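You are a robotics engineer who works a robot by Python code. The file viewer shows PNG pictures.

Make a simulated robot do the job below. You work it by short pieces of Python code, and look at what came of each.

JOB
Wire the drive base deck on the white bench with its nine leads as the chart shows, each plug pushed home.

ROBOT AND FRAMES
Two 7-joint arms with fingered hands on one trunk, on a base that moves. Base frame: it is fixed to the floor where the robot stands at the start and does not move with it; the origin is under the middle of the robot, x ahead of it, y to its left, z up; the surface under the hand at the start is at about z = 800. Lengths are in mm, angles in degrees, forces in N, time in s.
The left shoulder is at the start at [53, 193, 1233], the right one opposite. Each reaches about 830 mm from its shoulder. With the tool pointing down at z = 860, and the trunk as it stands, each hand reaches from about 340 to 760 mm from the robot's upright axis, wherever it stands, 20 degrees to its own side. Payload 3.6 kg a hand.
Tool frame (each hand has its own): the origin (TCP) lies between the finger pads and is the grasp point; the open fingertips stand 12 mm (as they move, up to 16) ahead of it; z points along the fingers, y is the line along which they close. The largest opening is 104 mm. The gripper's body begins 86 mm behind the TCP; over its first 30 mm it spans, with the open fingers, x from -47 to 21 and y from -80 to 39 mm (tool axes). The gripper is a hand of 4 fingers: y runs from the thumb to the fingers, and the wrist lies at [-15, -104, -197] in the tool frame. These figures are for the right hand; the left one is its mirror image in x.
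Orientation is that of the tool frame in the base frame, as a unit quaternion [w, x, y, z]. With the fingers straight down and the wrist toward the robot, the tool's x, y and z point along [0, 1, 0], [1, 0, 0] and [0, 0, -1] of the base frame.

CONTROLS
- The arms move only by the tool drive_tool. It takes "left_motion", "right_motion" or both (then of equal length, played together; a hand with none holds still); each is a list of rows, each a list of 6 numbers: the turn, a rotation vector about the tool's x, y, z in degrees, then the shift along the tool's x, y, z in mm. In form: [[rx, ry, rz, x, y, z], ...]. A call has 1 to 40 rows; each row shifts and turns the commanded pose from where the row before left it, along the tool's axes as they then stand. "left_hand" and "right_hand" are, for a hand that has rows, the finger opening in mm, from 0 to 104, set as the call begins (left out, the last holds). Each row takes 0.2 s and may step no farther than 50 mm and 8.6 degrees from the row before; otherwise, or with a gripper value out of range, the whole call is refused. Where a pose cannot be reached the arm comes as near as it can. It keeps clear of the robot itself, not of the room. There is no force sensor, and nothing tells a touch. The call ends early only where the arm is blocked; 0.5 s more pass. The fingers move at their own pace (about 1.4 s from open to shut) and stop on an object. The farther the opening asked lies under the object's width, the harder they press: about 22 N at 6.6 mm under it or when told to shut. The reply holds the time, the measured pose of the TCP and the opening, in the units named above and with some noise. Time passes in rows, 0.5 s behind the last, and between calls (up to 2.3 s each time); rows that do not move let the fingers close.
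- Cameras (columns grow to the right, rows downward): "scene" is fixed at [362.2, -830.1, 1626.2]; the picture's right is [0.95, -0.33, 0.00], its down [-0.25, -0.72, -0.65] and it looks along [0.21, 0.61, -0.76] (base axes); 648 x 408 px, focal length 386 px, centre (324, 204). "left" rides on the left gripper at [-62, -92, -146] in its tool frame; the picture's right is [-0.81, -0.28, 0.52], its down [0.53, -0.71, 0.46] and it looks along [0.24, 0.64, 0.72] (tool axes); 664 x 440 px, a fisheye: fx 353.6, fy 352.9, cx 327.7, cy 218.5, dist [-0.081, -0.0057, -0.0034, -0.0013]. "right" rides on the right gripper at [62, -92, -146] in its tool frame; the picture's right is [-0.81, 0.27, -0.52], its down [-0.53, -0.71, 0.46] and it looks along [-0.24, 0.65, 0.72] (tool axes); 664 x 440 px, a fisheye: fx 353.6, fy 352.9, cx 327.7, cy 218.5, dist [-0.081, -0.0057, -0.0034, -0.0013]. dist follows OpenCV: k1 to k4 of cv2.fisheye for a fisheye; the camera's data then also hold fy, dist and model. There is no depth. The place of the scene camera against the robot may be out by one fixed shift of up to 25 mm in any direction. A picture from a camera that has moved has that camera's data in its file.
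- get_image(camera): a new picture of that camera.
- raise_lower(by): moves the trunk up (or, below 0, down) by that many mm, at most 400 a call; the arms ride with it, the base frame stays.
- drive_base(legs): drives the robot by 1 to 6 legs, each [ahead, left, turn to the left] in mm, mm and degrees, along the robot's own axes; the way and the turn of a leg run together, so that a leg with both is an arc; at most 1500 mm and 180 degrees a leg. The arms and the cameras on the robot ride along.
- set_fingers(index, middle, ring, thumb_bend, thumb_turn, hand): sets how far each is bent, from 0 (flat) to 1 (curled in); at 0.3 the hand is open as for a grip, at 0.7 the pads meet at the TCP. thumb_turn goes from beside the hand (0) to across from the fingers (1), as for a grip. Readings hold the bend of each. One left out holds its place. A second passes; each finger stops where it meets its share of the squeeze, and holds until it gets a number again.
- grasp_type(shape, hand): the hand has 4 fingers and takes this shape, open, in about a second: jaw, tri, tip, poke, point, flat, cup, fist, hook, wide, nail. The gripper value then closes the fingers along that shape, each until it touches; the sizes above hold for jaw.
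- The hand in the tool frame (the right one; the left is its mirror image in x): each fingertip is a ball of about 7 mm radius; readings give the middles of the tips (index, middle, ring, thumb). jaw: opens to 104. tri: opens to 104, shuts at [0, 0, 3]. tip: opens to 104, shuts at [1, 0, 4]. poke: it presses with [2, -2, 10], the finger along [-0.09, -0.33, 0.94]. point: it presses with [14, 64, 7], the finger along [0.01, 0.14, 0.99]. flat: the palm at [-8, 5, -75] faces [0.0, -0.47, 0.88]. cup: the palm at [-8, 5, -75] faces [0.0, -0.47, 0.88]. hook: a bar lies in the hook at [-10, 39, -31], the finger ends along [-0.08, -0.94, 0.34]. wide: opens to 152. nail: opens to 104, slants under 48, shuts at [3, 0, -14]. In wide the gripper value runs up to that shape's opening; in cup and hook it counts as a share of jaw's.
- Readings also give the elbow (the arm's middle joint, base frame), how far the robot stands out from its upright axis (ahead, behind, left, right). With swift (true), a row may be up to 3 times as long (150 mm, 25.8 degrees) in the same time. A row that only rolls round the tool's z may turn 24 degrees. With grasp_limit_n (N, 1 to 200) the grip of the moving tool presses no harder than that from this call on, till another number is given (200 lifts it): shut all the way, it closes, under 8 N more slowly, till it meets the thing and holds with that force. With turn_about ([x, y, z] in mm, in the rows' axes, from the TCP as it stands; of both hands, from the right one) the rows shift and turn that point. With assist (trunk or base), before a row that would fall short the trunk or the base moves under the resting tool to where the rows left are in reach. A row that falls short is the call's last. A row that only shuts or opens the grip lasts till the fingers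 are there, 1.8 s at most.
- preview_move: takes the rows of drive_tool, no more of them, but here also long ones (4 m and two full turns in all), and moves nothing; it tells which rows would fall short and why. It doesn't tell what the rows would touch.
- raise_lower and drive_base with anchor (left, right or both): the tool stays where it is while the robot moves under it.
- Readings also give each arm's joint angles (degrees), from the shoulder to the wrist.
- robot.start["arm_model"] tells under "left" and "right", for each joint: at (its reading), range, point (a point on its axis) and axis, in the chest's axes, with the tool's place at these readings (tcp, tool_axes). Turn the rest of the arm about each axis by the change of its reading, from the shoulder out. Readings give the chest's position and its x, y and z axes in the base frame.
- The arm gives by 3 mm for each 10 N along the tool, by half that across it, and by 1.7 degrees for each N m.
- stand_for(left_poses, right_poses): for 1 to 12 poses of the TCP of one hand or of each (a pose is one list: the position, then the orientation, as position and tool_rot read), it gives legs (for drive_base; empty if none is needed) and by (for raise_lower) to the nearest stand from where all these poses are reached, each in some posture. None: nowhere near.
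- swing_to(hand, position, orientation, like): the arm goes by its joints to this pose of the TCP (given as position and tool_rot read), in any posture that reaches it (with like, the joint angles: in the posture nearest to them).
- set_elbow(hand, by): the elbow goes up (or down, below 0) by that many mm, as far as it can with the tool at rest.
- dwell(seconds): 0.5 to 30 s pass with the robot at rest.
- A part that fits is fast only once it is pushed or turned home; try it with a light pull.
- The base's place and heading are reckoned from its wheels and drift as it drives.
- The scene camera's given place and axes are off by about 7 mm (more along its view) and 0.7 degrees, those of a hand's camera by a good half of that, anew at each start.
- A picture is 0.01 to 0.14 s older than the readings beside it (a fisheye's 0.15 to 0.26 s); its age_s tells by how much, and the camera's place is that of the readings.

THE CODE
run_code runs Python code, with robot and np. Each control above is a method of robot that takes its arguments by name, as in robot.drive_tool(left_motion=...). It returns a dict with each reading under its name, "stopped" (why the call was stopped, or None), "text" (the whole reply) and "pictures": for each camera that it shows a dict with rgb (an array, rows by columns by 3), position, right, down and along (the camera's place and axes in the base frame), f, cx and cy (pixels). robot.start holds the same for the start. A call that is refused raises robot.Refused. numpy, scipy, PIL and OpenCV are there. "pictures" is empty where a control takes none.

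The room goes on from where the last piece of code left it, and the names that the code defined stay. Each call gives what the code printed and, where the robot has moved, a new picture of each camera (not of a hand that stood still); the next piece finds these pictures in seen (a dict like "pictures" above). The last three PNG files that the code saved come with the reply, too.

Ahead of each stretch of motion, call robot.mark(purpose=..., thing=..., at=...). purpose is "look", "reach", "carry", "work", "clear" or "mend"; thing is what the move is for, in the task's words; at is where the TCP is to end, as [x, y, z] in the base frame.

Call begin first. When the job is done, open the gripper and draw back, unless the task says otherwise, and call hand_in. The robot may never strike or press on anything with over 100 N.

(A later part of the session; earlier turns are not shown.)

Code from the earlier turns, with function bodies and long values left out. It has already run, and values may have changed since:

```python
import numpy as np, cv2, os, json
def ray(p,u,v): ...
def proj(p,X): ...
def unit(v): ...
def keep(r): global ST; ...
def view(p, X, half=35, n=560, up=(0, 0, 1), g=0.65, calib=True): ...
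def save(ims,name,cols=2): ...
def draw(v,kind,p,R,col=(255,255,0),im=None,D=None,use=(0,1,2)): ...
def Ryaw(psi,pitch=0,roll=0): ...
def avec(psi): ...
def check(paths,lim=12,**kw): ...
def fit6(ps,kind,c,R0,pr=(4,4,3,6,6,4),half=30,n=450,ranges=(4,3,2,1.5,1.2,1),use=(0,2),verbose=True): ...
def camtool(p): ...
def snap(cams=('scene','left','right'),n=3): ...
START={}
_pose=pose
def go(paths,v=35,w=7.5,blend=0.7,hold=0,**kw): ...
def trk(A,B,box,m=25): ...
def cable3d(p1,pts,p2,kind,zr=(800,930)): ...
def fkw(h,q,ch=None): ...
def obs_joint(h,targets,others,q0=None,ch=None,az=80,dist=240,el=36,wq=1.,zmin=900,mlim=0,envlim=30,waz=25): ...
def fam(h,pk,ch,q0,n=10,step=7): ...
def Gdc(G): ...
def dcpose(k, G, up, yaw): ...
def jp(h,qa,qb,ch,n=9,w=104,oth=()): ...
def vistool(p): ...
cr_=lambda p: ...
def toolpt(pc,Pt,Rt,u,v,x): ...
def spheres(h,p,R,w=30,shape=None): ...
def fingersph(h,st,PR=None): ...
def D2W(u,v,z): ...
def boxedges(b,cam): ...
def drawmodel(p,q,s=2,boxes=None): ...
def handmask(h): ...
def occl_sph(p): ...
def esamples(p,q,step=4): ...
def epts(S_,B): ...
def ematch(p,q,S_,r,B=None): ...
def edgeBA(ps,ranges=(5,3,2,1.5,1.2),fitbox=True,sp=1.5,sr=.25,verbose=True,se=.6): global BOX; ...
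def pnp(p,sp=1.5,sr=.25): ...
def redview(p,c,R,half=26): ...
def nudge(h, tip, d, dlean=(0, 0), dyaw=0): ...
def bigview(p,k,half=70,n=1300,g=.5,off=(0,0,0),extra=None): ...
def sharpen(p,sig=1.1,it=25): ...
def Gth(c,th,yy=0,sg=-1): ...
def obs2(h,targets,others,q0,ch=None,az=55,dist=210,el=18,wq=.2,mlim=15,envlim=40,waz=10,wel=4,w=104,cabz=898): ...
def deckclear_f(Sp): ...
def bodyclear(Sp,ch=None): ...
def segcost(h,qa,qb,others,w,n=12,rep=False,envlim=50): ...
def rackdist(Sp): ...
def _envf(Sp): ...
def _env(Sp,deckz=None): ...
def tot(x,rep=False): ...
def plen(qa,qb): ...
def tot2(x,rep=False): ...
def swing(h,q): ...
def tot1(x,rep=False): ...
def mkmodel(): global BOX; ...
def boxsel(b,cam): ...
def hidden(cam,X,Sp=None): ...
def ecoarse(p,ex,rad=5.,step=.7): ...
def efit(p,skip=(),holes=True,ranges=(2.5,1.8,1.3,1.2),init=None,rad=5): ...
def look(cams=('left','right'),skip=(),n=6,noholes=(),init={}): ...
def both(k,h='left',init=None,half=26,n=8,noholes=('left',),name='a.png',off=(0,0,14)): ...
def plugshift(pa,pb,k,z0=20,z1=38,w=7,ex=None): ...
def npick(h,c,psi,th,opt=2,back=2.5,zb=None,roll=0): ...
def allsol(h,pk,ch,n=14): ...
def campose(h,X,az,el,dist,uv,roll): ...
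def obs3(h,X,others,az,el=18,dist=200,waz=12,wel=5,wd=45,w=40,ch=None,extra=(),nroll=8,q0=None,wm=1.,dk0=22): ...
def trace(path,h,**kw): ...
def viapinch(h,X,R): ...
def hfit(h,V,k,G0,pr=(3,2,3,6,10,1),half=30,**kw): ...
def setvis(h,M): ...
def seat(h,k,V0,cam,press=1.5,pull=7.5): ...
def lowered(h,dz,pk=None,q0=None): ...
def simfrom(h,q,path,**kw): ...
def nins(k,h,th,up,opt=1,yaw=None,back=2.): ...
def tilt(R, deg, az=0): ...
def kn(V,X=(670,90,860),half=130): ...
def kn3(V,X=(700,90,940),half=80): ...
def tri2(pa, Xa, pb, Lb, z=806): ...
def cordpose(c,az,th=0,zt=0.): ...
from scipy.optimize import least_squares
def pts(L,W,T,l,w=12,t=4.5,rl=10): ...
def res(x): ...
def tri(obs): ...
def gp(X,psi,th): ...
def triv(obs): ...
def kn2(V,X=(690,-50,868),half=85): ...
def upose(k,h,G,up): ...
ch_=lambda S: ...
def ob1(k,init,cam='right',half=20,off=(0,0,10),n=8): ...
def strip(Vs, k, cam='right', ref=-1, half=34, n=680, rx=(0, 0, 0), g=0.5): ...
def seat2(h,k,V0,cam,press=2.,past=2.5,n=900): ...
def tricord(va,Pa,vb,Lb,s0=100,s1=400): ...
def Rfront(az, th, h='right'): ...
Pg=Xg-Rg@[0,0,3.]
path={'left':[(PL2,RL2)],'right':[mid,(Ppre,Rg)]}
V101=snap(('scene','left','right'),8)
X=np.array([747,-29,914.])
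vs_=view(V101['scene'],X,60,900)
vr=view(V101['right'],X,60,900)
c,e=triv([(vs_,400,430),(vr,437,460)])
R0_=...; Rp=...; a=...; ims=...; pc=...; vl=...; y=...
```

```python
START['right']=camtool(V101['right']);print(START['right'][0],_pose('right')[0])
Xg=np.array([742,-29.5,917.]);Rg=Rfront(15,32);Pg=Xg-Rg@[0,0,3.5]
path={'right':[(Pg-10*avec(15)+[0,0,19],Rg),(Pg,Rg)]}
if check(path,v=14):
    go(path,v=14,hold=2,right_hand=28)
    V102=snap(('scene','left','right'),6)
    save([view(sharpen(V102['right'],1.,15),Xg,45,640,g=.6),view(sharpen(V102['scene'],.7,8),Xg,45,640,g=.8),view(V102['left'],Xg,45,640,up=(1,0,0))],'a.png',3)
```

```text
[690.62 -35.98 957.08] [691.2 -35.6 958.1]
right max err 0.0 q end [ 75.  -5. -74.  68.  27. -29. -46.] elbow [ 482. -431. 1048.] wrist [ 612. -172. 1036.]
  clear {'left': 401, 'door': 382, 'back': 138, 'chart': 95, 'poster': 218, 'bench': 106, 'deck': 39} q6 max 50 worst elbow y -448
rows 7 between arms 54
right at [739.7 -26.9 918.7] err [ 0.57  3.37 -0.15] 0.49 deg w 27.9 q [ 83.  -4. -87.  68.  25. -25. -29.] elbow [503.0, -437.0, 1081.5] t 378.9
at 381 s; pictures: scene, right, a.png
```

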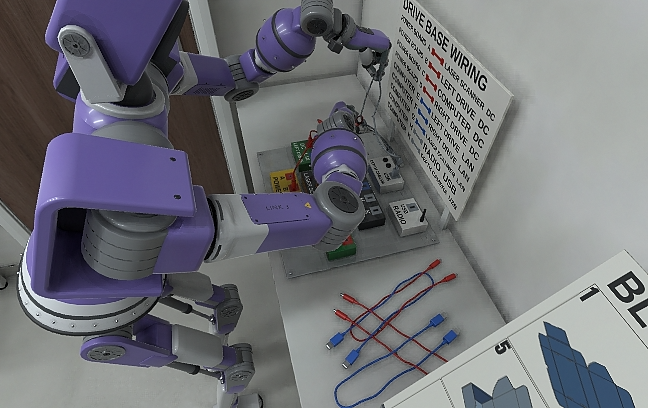

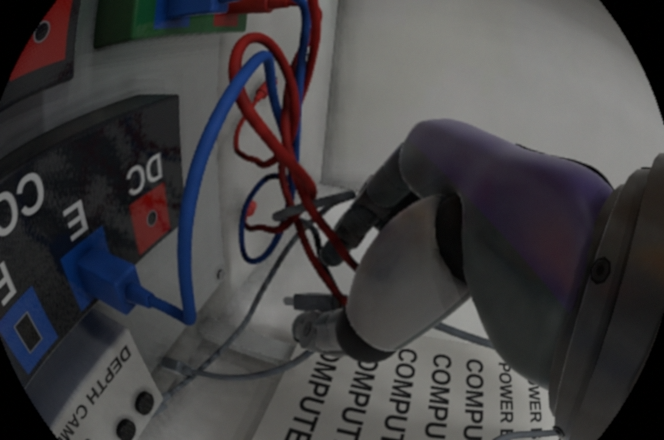

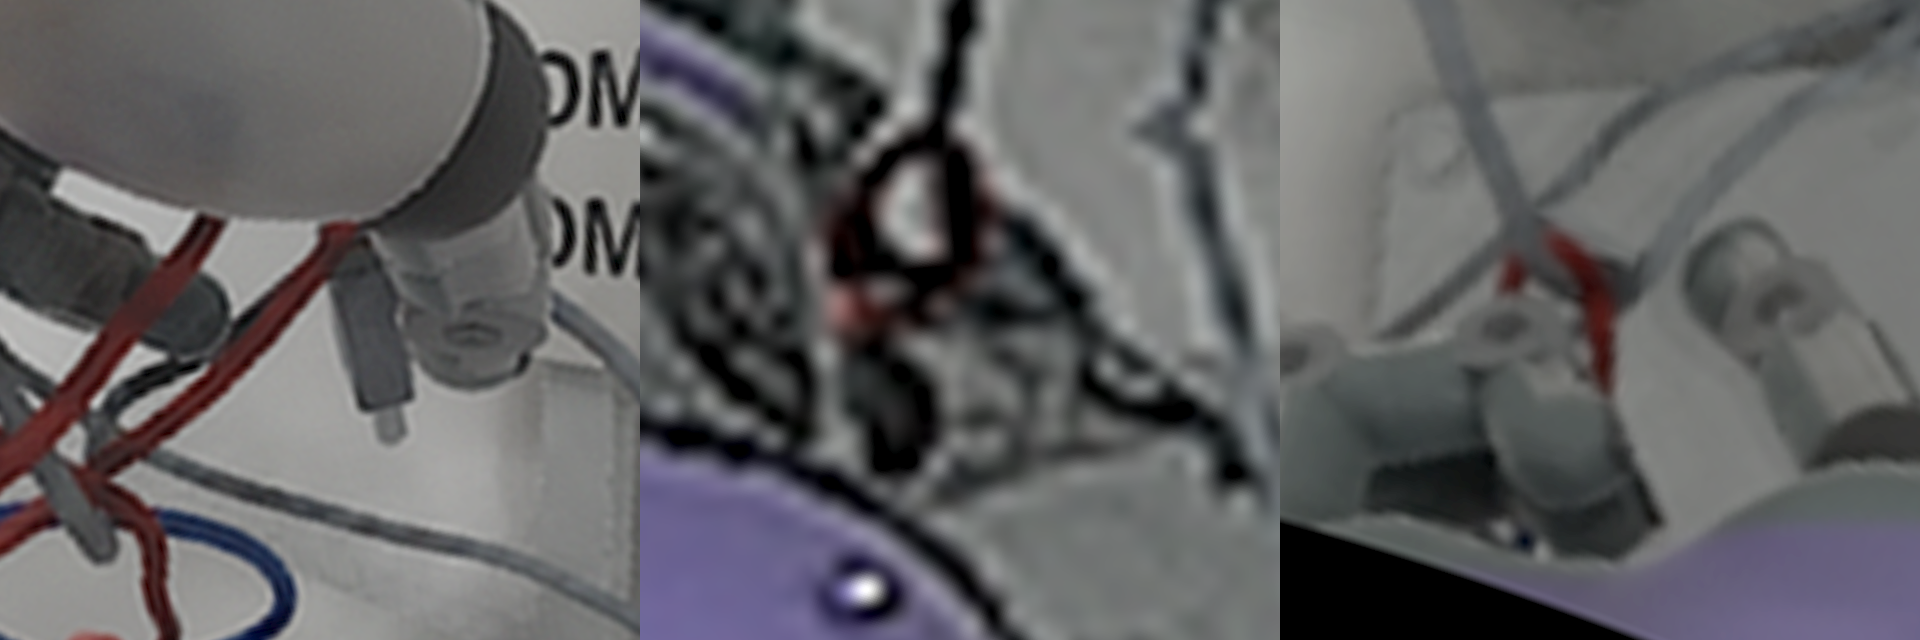

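```python
V102=snap(('scene','left','right'),8)
P_,R_=camtool(V102['right']);ft=P_+np.array(ST['right_fingertips'])@R_.T;print(ft.round(1),ST['t'])
ims=[]
a=unit(np.array([.38,0.0,-.92]));y=avec(35);y=unit(y-a*(a@y));R0_=np.c_[a,y,np.cross(a,y)]
vr=view(V102['right'],Xg,45,640);d=unit(ray(vr,372,335));c=vr['position']+d*np.linalg.norm(Xg-vr['position'])+d*4
pc,Rp,vs,im=fit6([sharpen(V102['right'],1.,12)],'USB',c,R0_,pr=(3,5,3,8,8,10),half=30,n=640,ranges=(2,1.5,1.2,1,1))
print(pc,Rp.round(2),'in tool',R_.T@(pc-P_),(R_.T@Rp).round(2))
vl=view(V102['left'],pc,30,640,up=(1,0,0));g=vl['rgb'].astype(float);m=np.median(g);vl['rgb']=np.clip((g-m)*2.5+128,0,255).astype(np.uint8)
vs_=view(sharpen(V102['scene'],.7,8),pc,30,640)
ims=im+[draw(vs_,'USB',pc,Rp),draw(vl,'USB',pc,Rp)]
for i_,v in zip(ims,[vs[0],vs_,vl]):
    for f in ft[[0,3]]:
        u=proj(v,f);cv2.circle(i_,(int(u[0]),int(u[1])),int(7*v['f']/np.linalg.norm(f-v['position'])),(0,255,255),1)
save(ims,'a.png',3)
```

```text
[[736.1  -5.4 915.6]
 [706.7 -41.1 951.4]
 [708.2 -44.  968.4]
 [746.6 -48.9 917.7]] 378.9
x [-5.1  -5.1   0.86 -0.23 -1.09 -4.27] 
sd [1.06 0.91 0.37 1.57 0.43 0.4 ] inl [74] med res 0.37
[744.64 -37.54 915.06] [[ 0.39  0.7   0.6 ]
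 [-0.02  0.66 -0.75]
 [-0.92  0.28  0.27]] in tool [  1.1  -10.35   4.82] [[ 0.58 -0.69 -0.43]
 [-0.12  0.45 -0.88]
 [ 0.81  0.56  0.18]]
at 381 s; pictures: a.png
```

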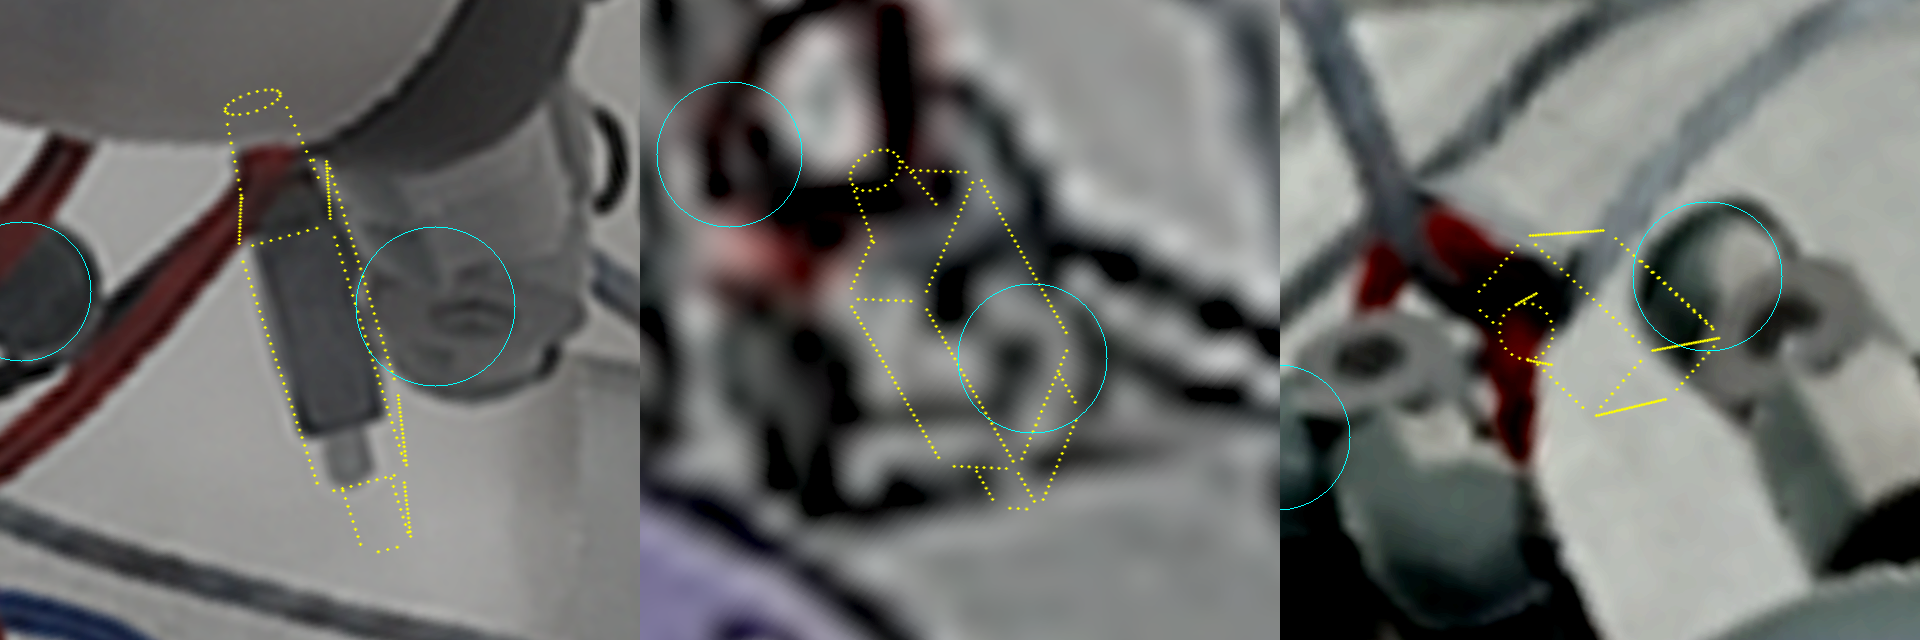

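```python
vr=vs[0]
def mfit(obs,c0,R0,pr=(8,8,8,15,15,15)):
    def f(x):
        c=c0+x[:3];R=R0@Ryaw(*x[3:]);return np.r_[np.concatenate([(proj(v,c+R@np.array(m,float))-u)/s for v,m,u,s in obs]),x/np.array(pr)]
    o=least_squares(f,np.zeros(6));print('res',o.fun[:-6].round(1));return c0+o.x[:3],R0@Ryaw(*o.x[3:])
print(Rp[:,2])
obs=[(vr,(12.5,-7.75,-4),(305,435),4),(vr,(12.5,-7.75,4),(381,415),4),(vr,(21,-6,0),(352,486),4),(vr,(-12.5,-7.75,-4),(250,235),12),(vl,(-12.5,0,0),(245,270),35),(vs_,(-12.5,7.75,0),(325,95),30)]
pc2,Rp2=mfit(obs,pc,Rp);print(pc2,Rp2.round(2),'in tool',R_.T@(pc2-P_),(R_.T@Rp2).round(2))
ims=[draw(v,'USB',pc2,Rp2) for v in (vr,vs_,vl)];save(ims,'a.png',3)
```

```text
[ 0.6  -0.75  0.27]
res [-0.8  0.7  0.6  0.6  0.2 -0.9  0.2 -1.1 -0.7  0.1 -0.6  0.2]
[750.08 -30.38 917.96] [[ 0.44  0.53  0.72]
 [ 0.18  0.74 -0.65]
 [-0.88  0.42  0.23]] in tool [-5.19 -4.88  9.29] [[ 0.49 -0.73 -0.47]
 [ 0.06  0.57 -0.82]
 [ 0.87  0.38  0.32]]
at 381 s; pictures: a.png
```

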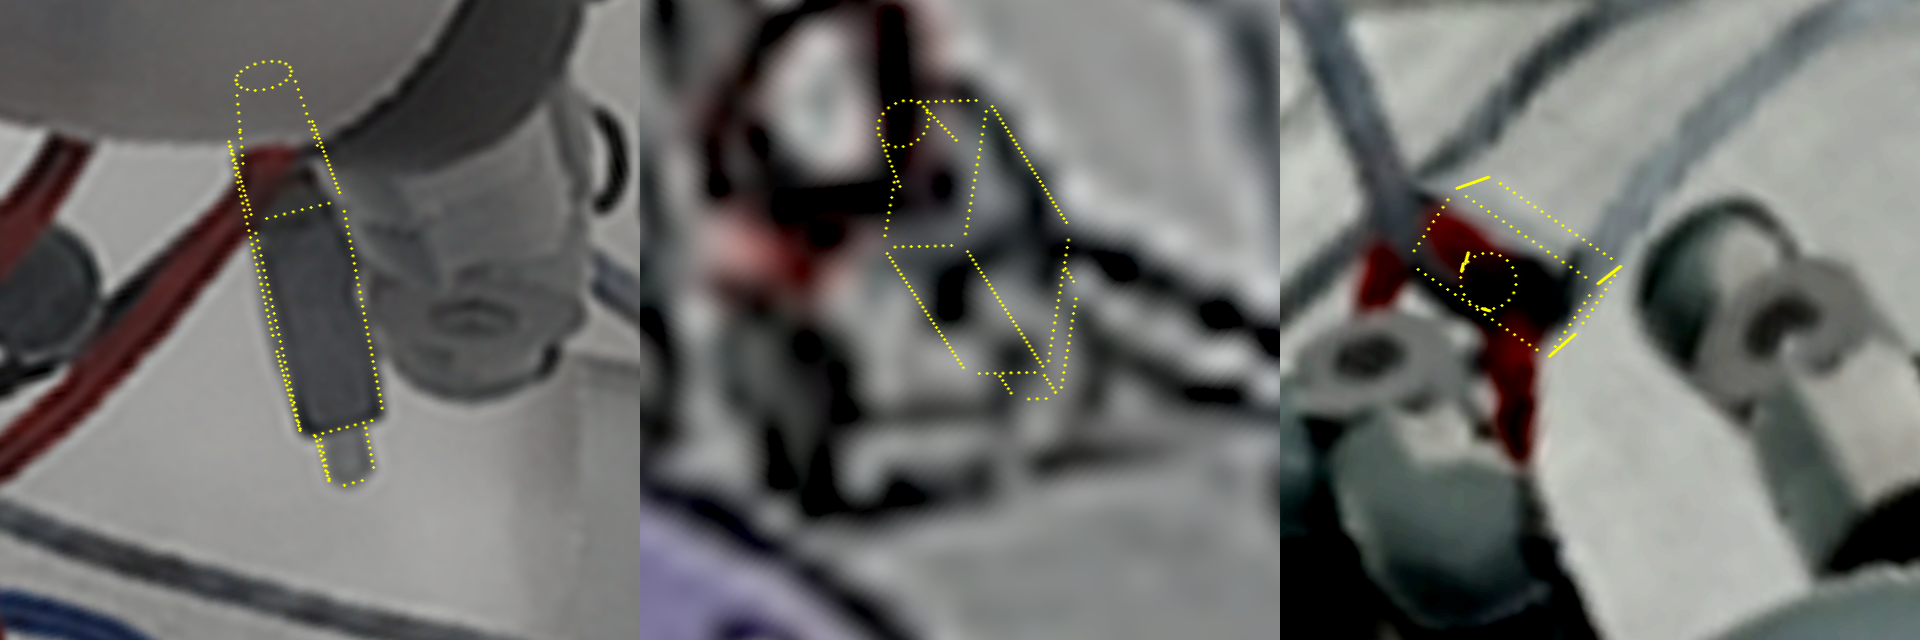

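```python
START['right']=(P_,R_)
Xg=pc2+[.5,0,-.5];Rg=Rfront(27,28);Pg=Xg-Rg@[0,0,3.5]
path={'right':[(Pg,Rg)]}
if check(path,v=6,w=4):
    go(path,v=6,w=4,hold=1)
    V103=snap(('scene','left','right'),5)
    P_,R_=camtool(V103['right']);ft=P_+np.array(ST['right_fingertips'])@R_.T
    vr=view(sharpen(V103['right'],1.,15),Xg,30,640,g=.6);vs_=view(sharpen(V103['scene'],.7,8),Xg,30,640,g=.8);vl=view(V103['left'],Xg,30,640,up=(1,0,0));g=vl['rgb'].astype(float);vl['rgb']=np.clip((g-np.median(g))*2.+128,0,255).astype(np.uint8)
    save([draw(v,'USB',pc2,Rp2,use=(0,)) for v in (vr,vs_,vl)],'a.png',3)
```

```text
right max err 0.1 q end [  94.   -3. -104.   63.   42.   -3.  -35.] elbow [ 525. -443. 1126.] wrist [ 646. -201. 1025.]
  clear {'left': 402, 'door': 409, 'back': 127, 'chart': 83, 'poster': 216, 'bench': 106, 'deck': 40} q6 max 25 worst elbow y -449
rows 6 between arms 80
right at [748.1 -31.8 918.2] err [ 0.27 -0.02 -0.9 ] 0.32 deg w 23.8 q [  94.   -3. -104.   62.   42.   -3.  -34.] elbow [524.2, -441.0, 1126.3] t 383.3
at 384 s; pictures: scene, right, a.png
```

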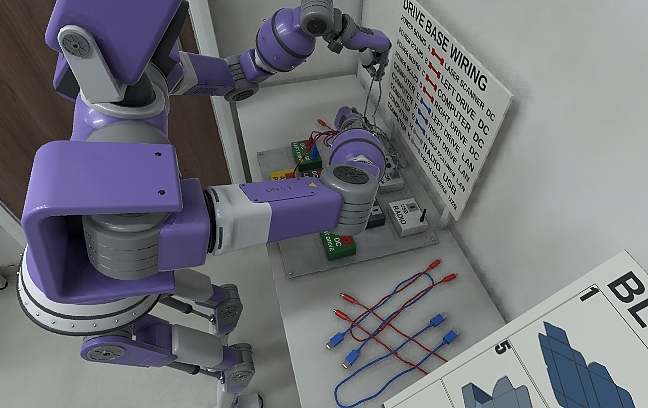

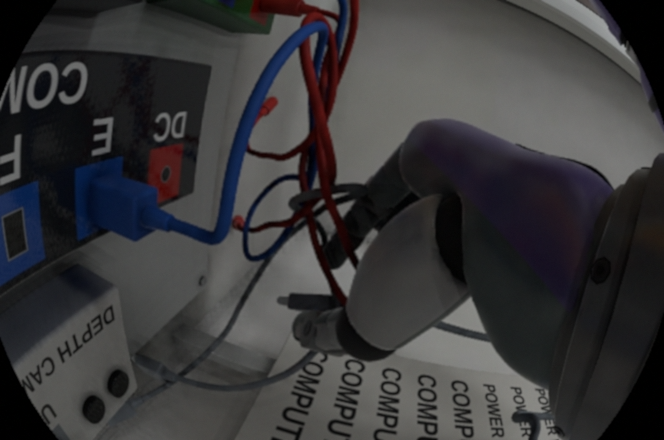

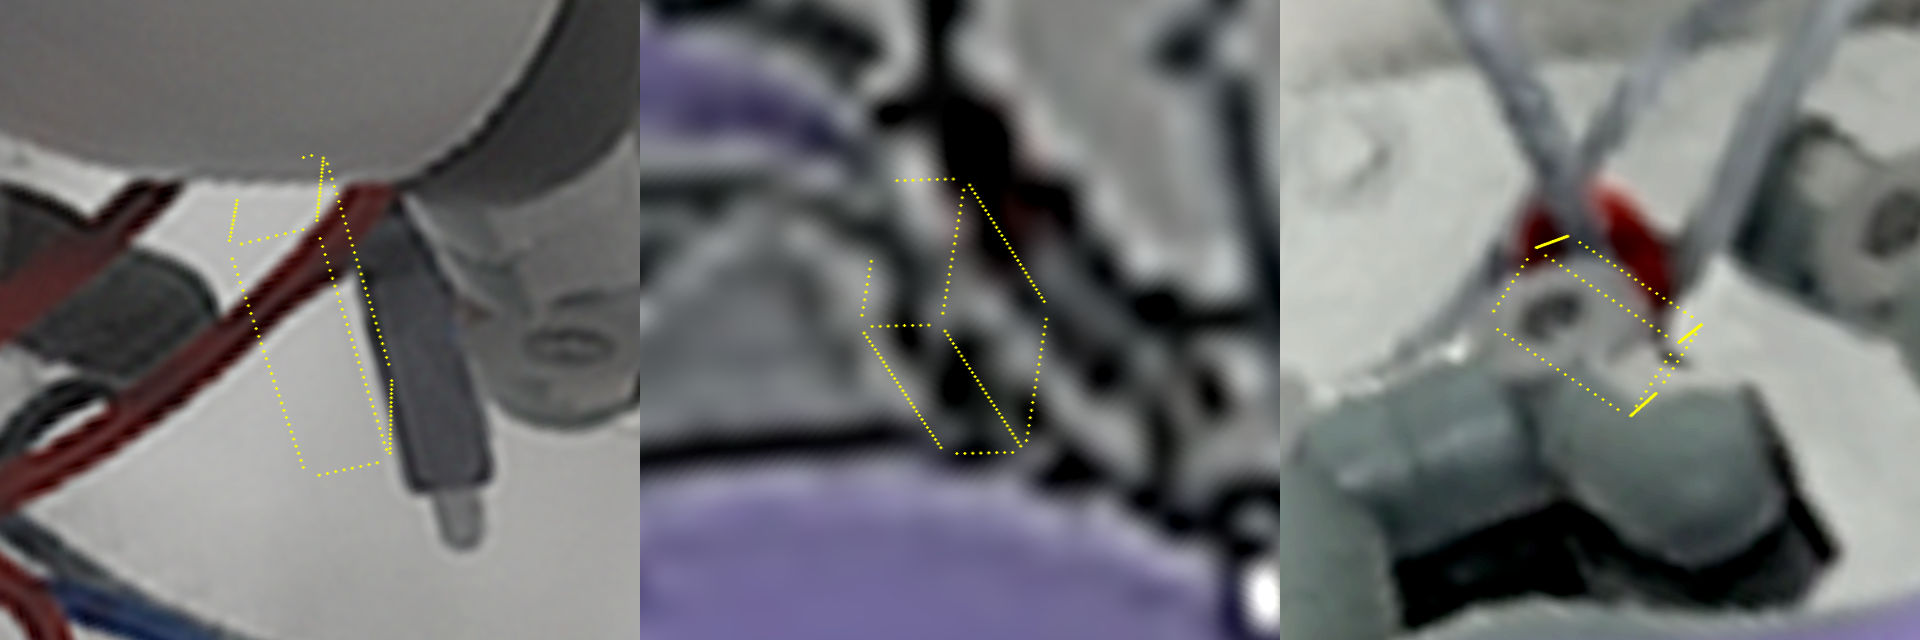

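```python
obs=[(vr,(12.5,-7.75,-4),(412,492),4),(vr,(12.5,-7.75,4),(492,482),4),(vr,(21,-6,0),(461,549),4),(vr,(-12.5,-7.75,-4),(357,268),12),(vl,(-12.5,0,0),(345,225),45),(vs_,(-12.5,7.75,0),(410,185),30)]
pc3,Rp3=mfit(obs,pc2+[5,-4,0],Rp2);print(pc3,Rp3.round(2),'in tool',R_.T@(pc3-P_),(R_.T@Rp3).round(2),ST['right_fingertips'])
ims=[draw(v,'USB',pc3,Rp3) for v in (vr,vs_,vl)]
for i_,v in zip(ims,[vr,vs_,vl]):
    for f in ft:
        u=proj(v,f);cv2.circle(i_,(int(u[0]),int(u[1])),int(7*v['f']/np.linalg.norm(f-v['position'])),(0,255,255),1)
save(ims,'a.png',3)
save([view(sharpen(V103['right'],1.,15),Xg-[20,0,0],65,900,g=.6),view(V103['left'],Xg,65,900,up=(1,0,0))],'b.png',2)
```

```text
res [-0.8  0.4  0.1 -0.1  0.5 -0.2  0.5 -0.2  0.1 -0.1  0.   0.1]
[760.67 -33.62 915.79] [[ 0.38  0.51  0.77]
 [ 0.24  0.75 -0.61]
 [-0.89  0.42  0.16]] in tool [-3.44 -6.77 10.92] [[ 0.58 -0.74 -0.34]
 [ 0.04  0.44 -0.9 ]
 [ 0.81  0.51  0.29]] [[-1.1, 22.0, 5.6], [-9.6, -3.9, -46.4], [-24.3, -7.2, -54.9], [-0.5, -21.8, 2.5]]
at 384 s; pictures: a.png, b.png
```

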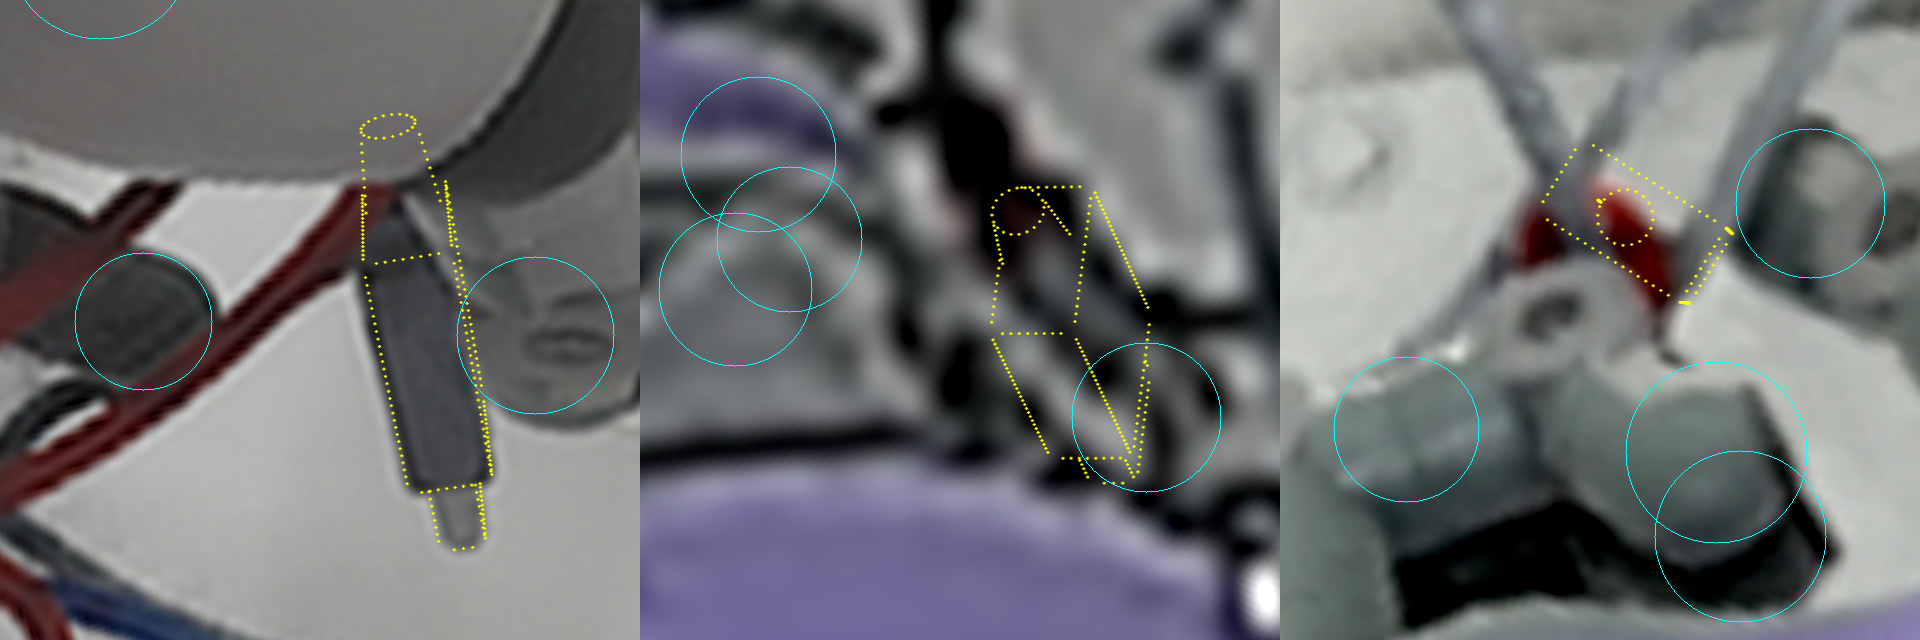

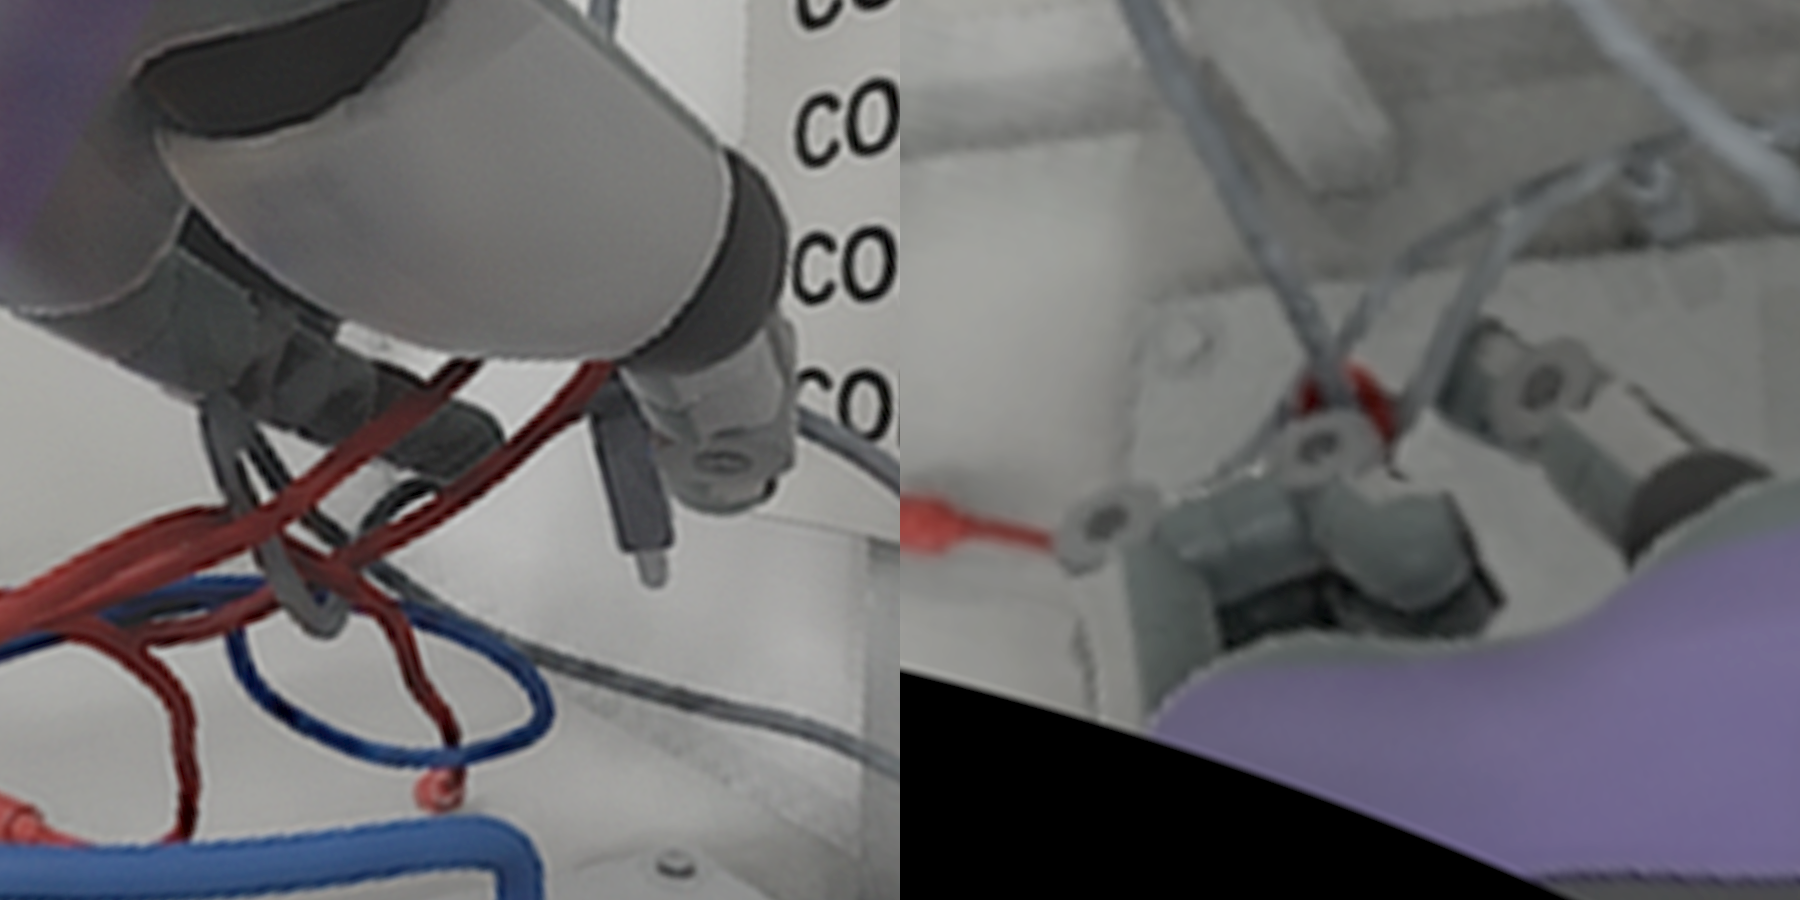

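```python
START['right']=(P_,R_)
C=P_+R_@[-25,0,-33];Rg=Rfront(27,17);Pg=C-Rg@[-25,0,-33]+[0,0,-2.]
path={'right':[(Pg,Rg)]};print(Pg)
if check(path,v=6,w=4):
    go(path,v=6,w=4,hold=1)
    V104=snap(('scene','left','right'),5);Xg=pc3
    P_,R_=camtool(V104['right']);ft=P_+np.array(ST['right_fingertips'])@R_.T
    vr=view(sharpen(V104['right'],1.,15),Xg,30,640,g=.6);vs_=view(sharpen(V104['scene'],.7,8),Xg,30,640,g=.8);vl=view(V104['left'],Xg,30,640,up=(1,0,0));g=vl['rgb'].astype(float);vl['rgb']=np.clip((g-np.median(g))*2.+128,0,255).astype(np.uint8)
    save([draw(v,'USB',pc3,Rp3,use=(0,)) for v in (vr,vs_,vl)],'a.png',3)
```

```text
[753.58 -29.71 919.81]
right max err 0.1 q end [ 81.  -2. -89.  61.  27.  -1. -45.] elbow [ 499. -449. 1070.] wrist [ 637. -206.  992.]
  clear {'left': 409, 'door': 428, 'back': 122, 'chart': 78, 'poster': 215, 'bench': 79, 'deck': 33} q6 max 3 worst elbow y -451
rows 5 between arms 82
right at [753.9 -28.7 921.4] err [0.32 1.01 1.59] 0.33 deg w 24.7 q [ 82.  -2. -90.  61.  27.  -1. -44.] elbow [499.0, -450.1, 1070.2] t 385.4
at 386 s; pictures: scene, right, a.png
```

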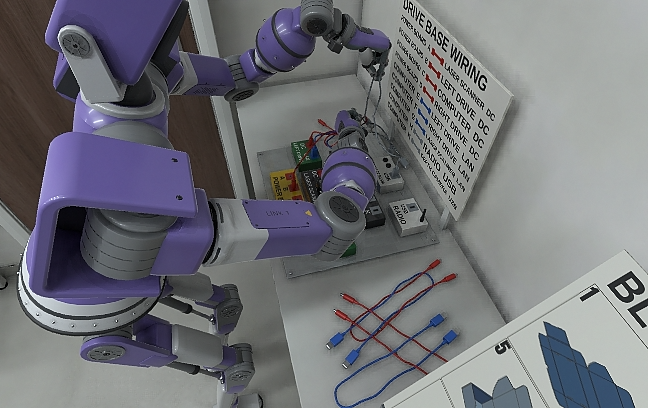

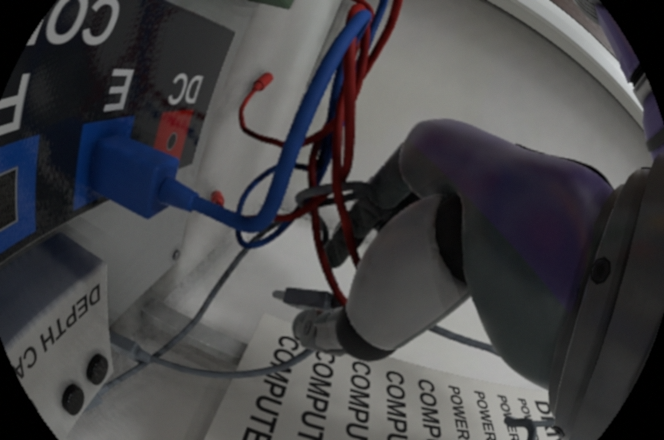

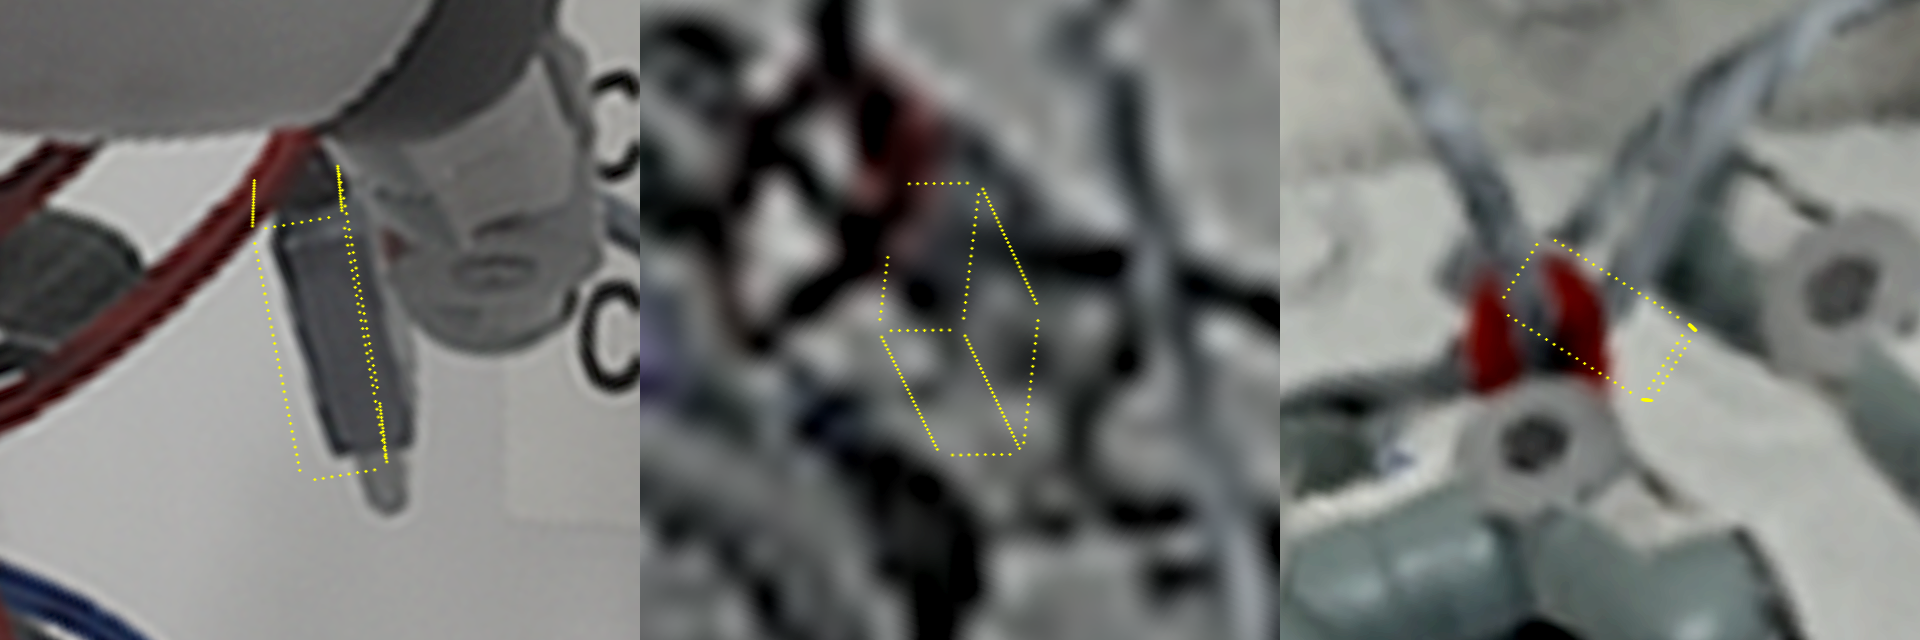

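```python
obs=[(vr,(12.5,-7.75,-4),(331,456),4),(vr,(12.5,-7.75,4),(405,446),5),(vr,(21,-6,0),(386,516),4),(vr,(-12.5,-7.75,-4),(271,240),12),(vr,(12.5,7.75,4),(417,385),12),(vs_,(-12.5,7.75,0),(325,125),25)]
pc4,Rp4=mfit(obs,pc3+[3,0,2],Rp3);print(pc4,Rp4.round(2),'in tool',R_.T@(pc4-P_),(R_.T@Rp4).round(2),ST['right_fingertips'])
ims=[draw(v,'USB',pc4,Rp4) for v in (vr,vs_,vl)]
for i_,v in zip(ims,[vr,vs_,vl]):
    for f in ft:
        u=proj(v,f);cv2.circle(i_,(int(u[0]),int(u[1])),int(7*v['f']/np.linalg.norm(f-v['position'])),(0,255,255),1)
save(ims,'a.png',3)
save([view(sharpen(V104['right'],1.,15),Xg-[20,0,0],65,900,g=.6),view(V104['left'],Xg,65,900,up=(1,0,0))],'b.png',2)
```

```text
res [-0.7  0.7  0.7  0.1  0.2 -0.  -0.1 -1.  -0.3 -1.1  0.6 -0.3]
[767.84 -28.03 917.69] [[ 0.44  0.56  0.7 ]
 [ 0.25  0.67 -0.7 ]
 [-0.86  0.49  0.15]] in tool [-1.19 -4.5  13.7 ] [[ 0.67 -0.7  -0.24]
 [ 0.02  0.34 -0.94]
 [ 0.74  0.62  0.24]] [[0.0, 21.6, 5.2], [-9.6, -3.9, -46.4], [-24.3, -7.2, -54.9], [-0.5, -21.8, 2.5]]
at 386 s; pictures: a.png, b.png
```

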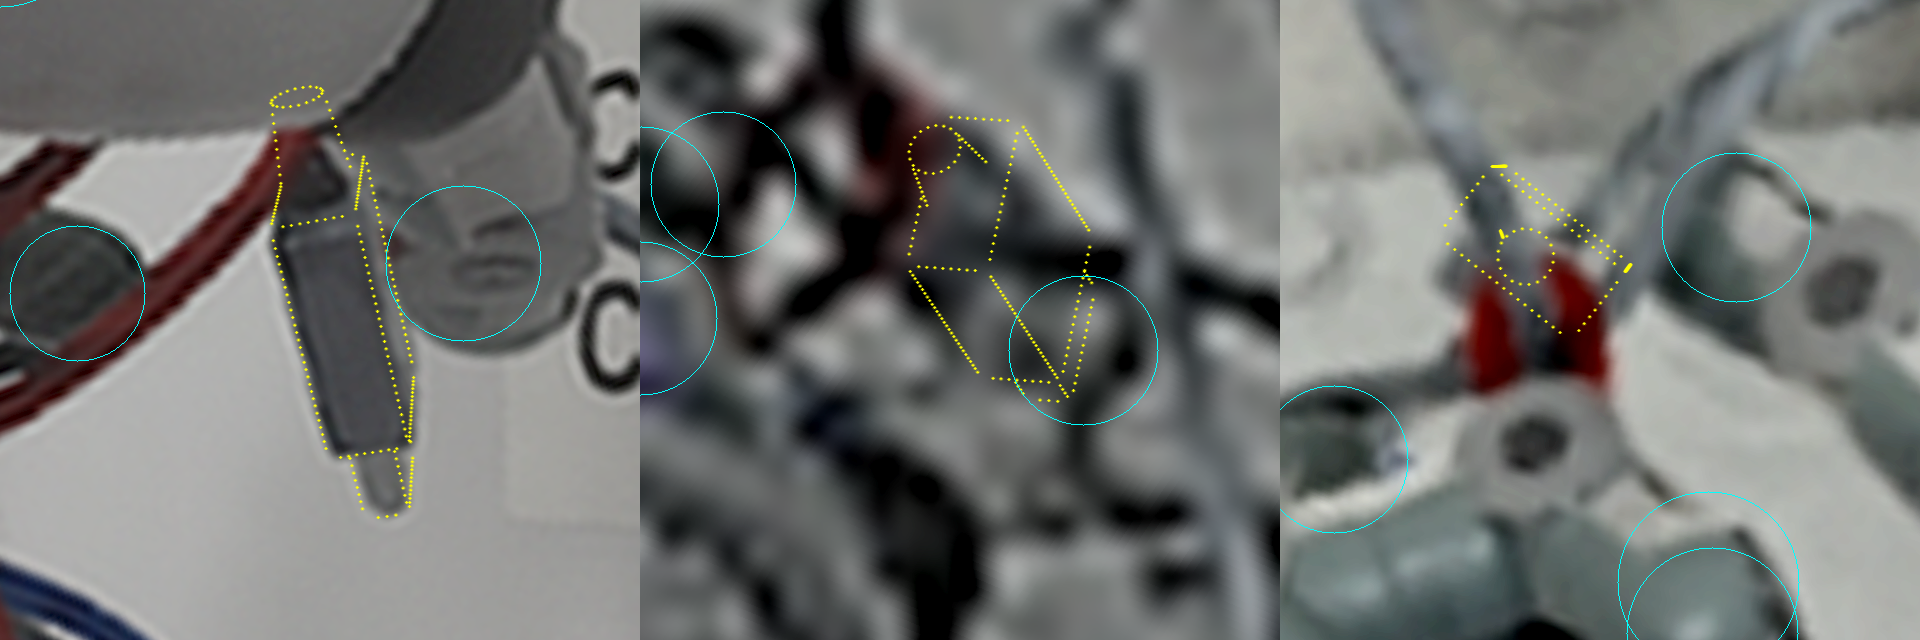

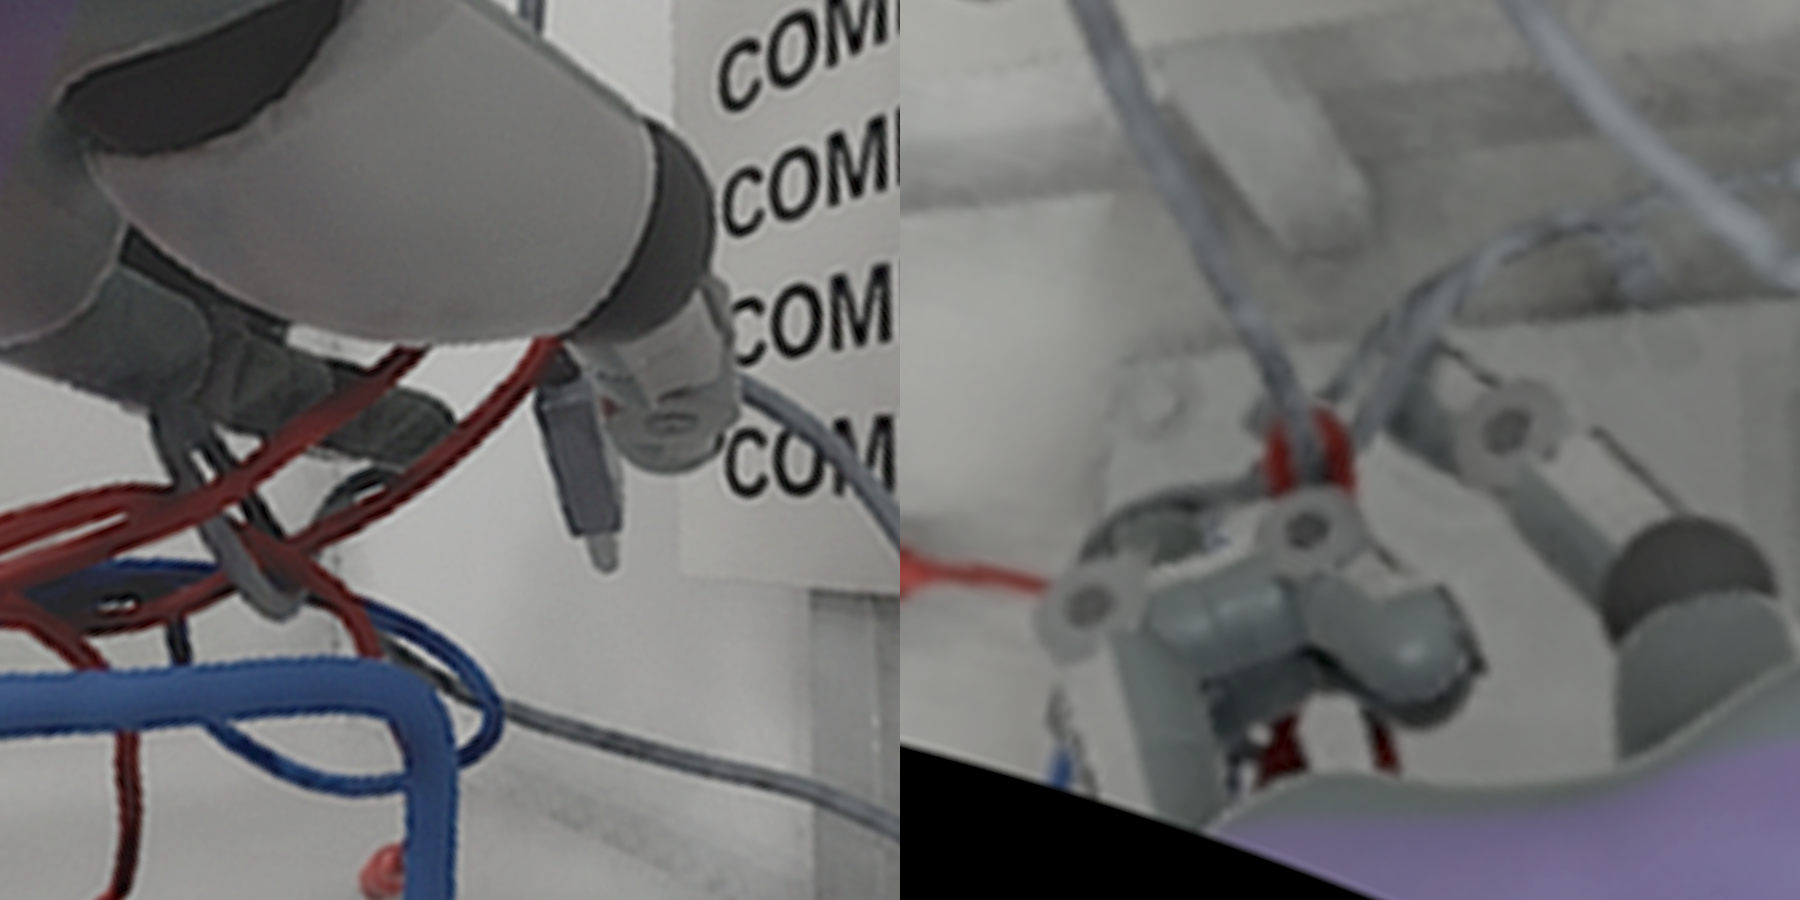

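```python
START['right']=(P_,R_)
Rg=Rfront(27,21);Pg=P_+[-1,0,-19]
path={'right':[(Pg,Rg)]};print(Pg)
if check(path,v=6,w=4):
    robot.mark(purpose='mend',thing='grey cord lying on the USB plug',at=Pg.round().tolist())
    go(path,v=6,w=4,hold=2,right_hand=20)
    V105=snap(('scene','left','right'),4);Xg=pc4-[5,0,8]
    save([view(sharpen(V105['right'],1.,15),Xg,55,640,g=.6),view(sharpen(V105['scene'],.7,8),Xg,55,640,g=.8),view(V105['left'],Xg,55,640,up=(1,0,0))],'a.png',3)
```

```text
[752.82 -30.11 901.64]
right max err 0.3 q end [ 84.  -3. -95.  58.  31.   0. -41.] elbow [ 504. -441. 1081.] wrist [ 641. -204.  986.]
  clear {'left': 409, 'door': 429, 'back': 121, 'chart': 78, 'poster': 220, 'bench': 72, 'deck': 23} q6 max 1 worst elbow y -450
rows 6 between arms 96
right at [754.3 -28.8 902.2] err [1.48 1.31 0.56] 0.49 deg w 23.0 q [ 83.  -3. -94.  58.  30.   0. -41.] elbow [504.2, -443.3, 1077.7] t 387.8
at 389 s; pictures: scene, right, a.png
```

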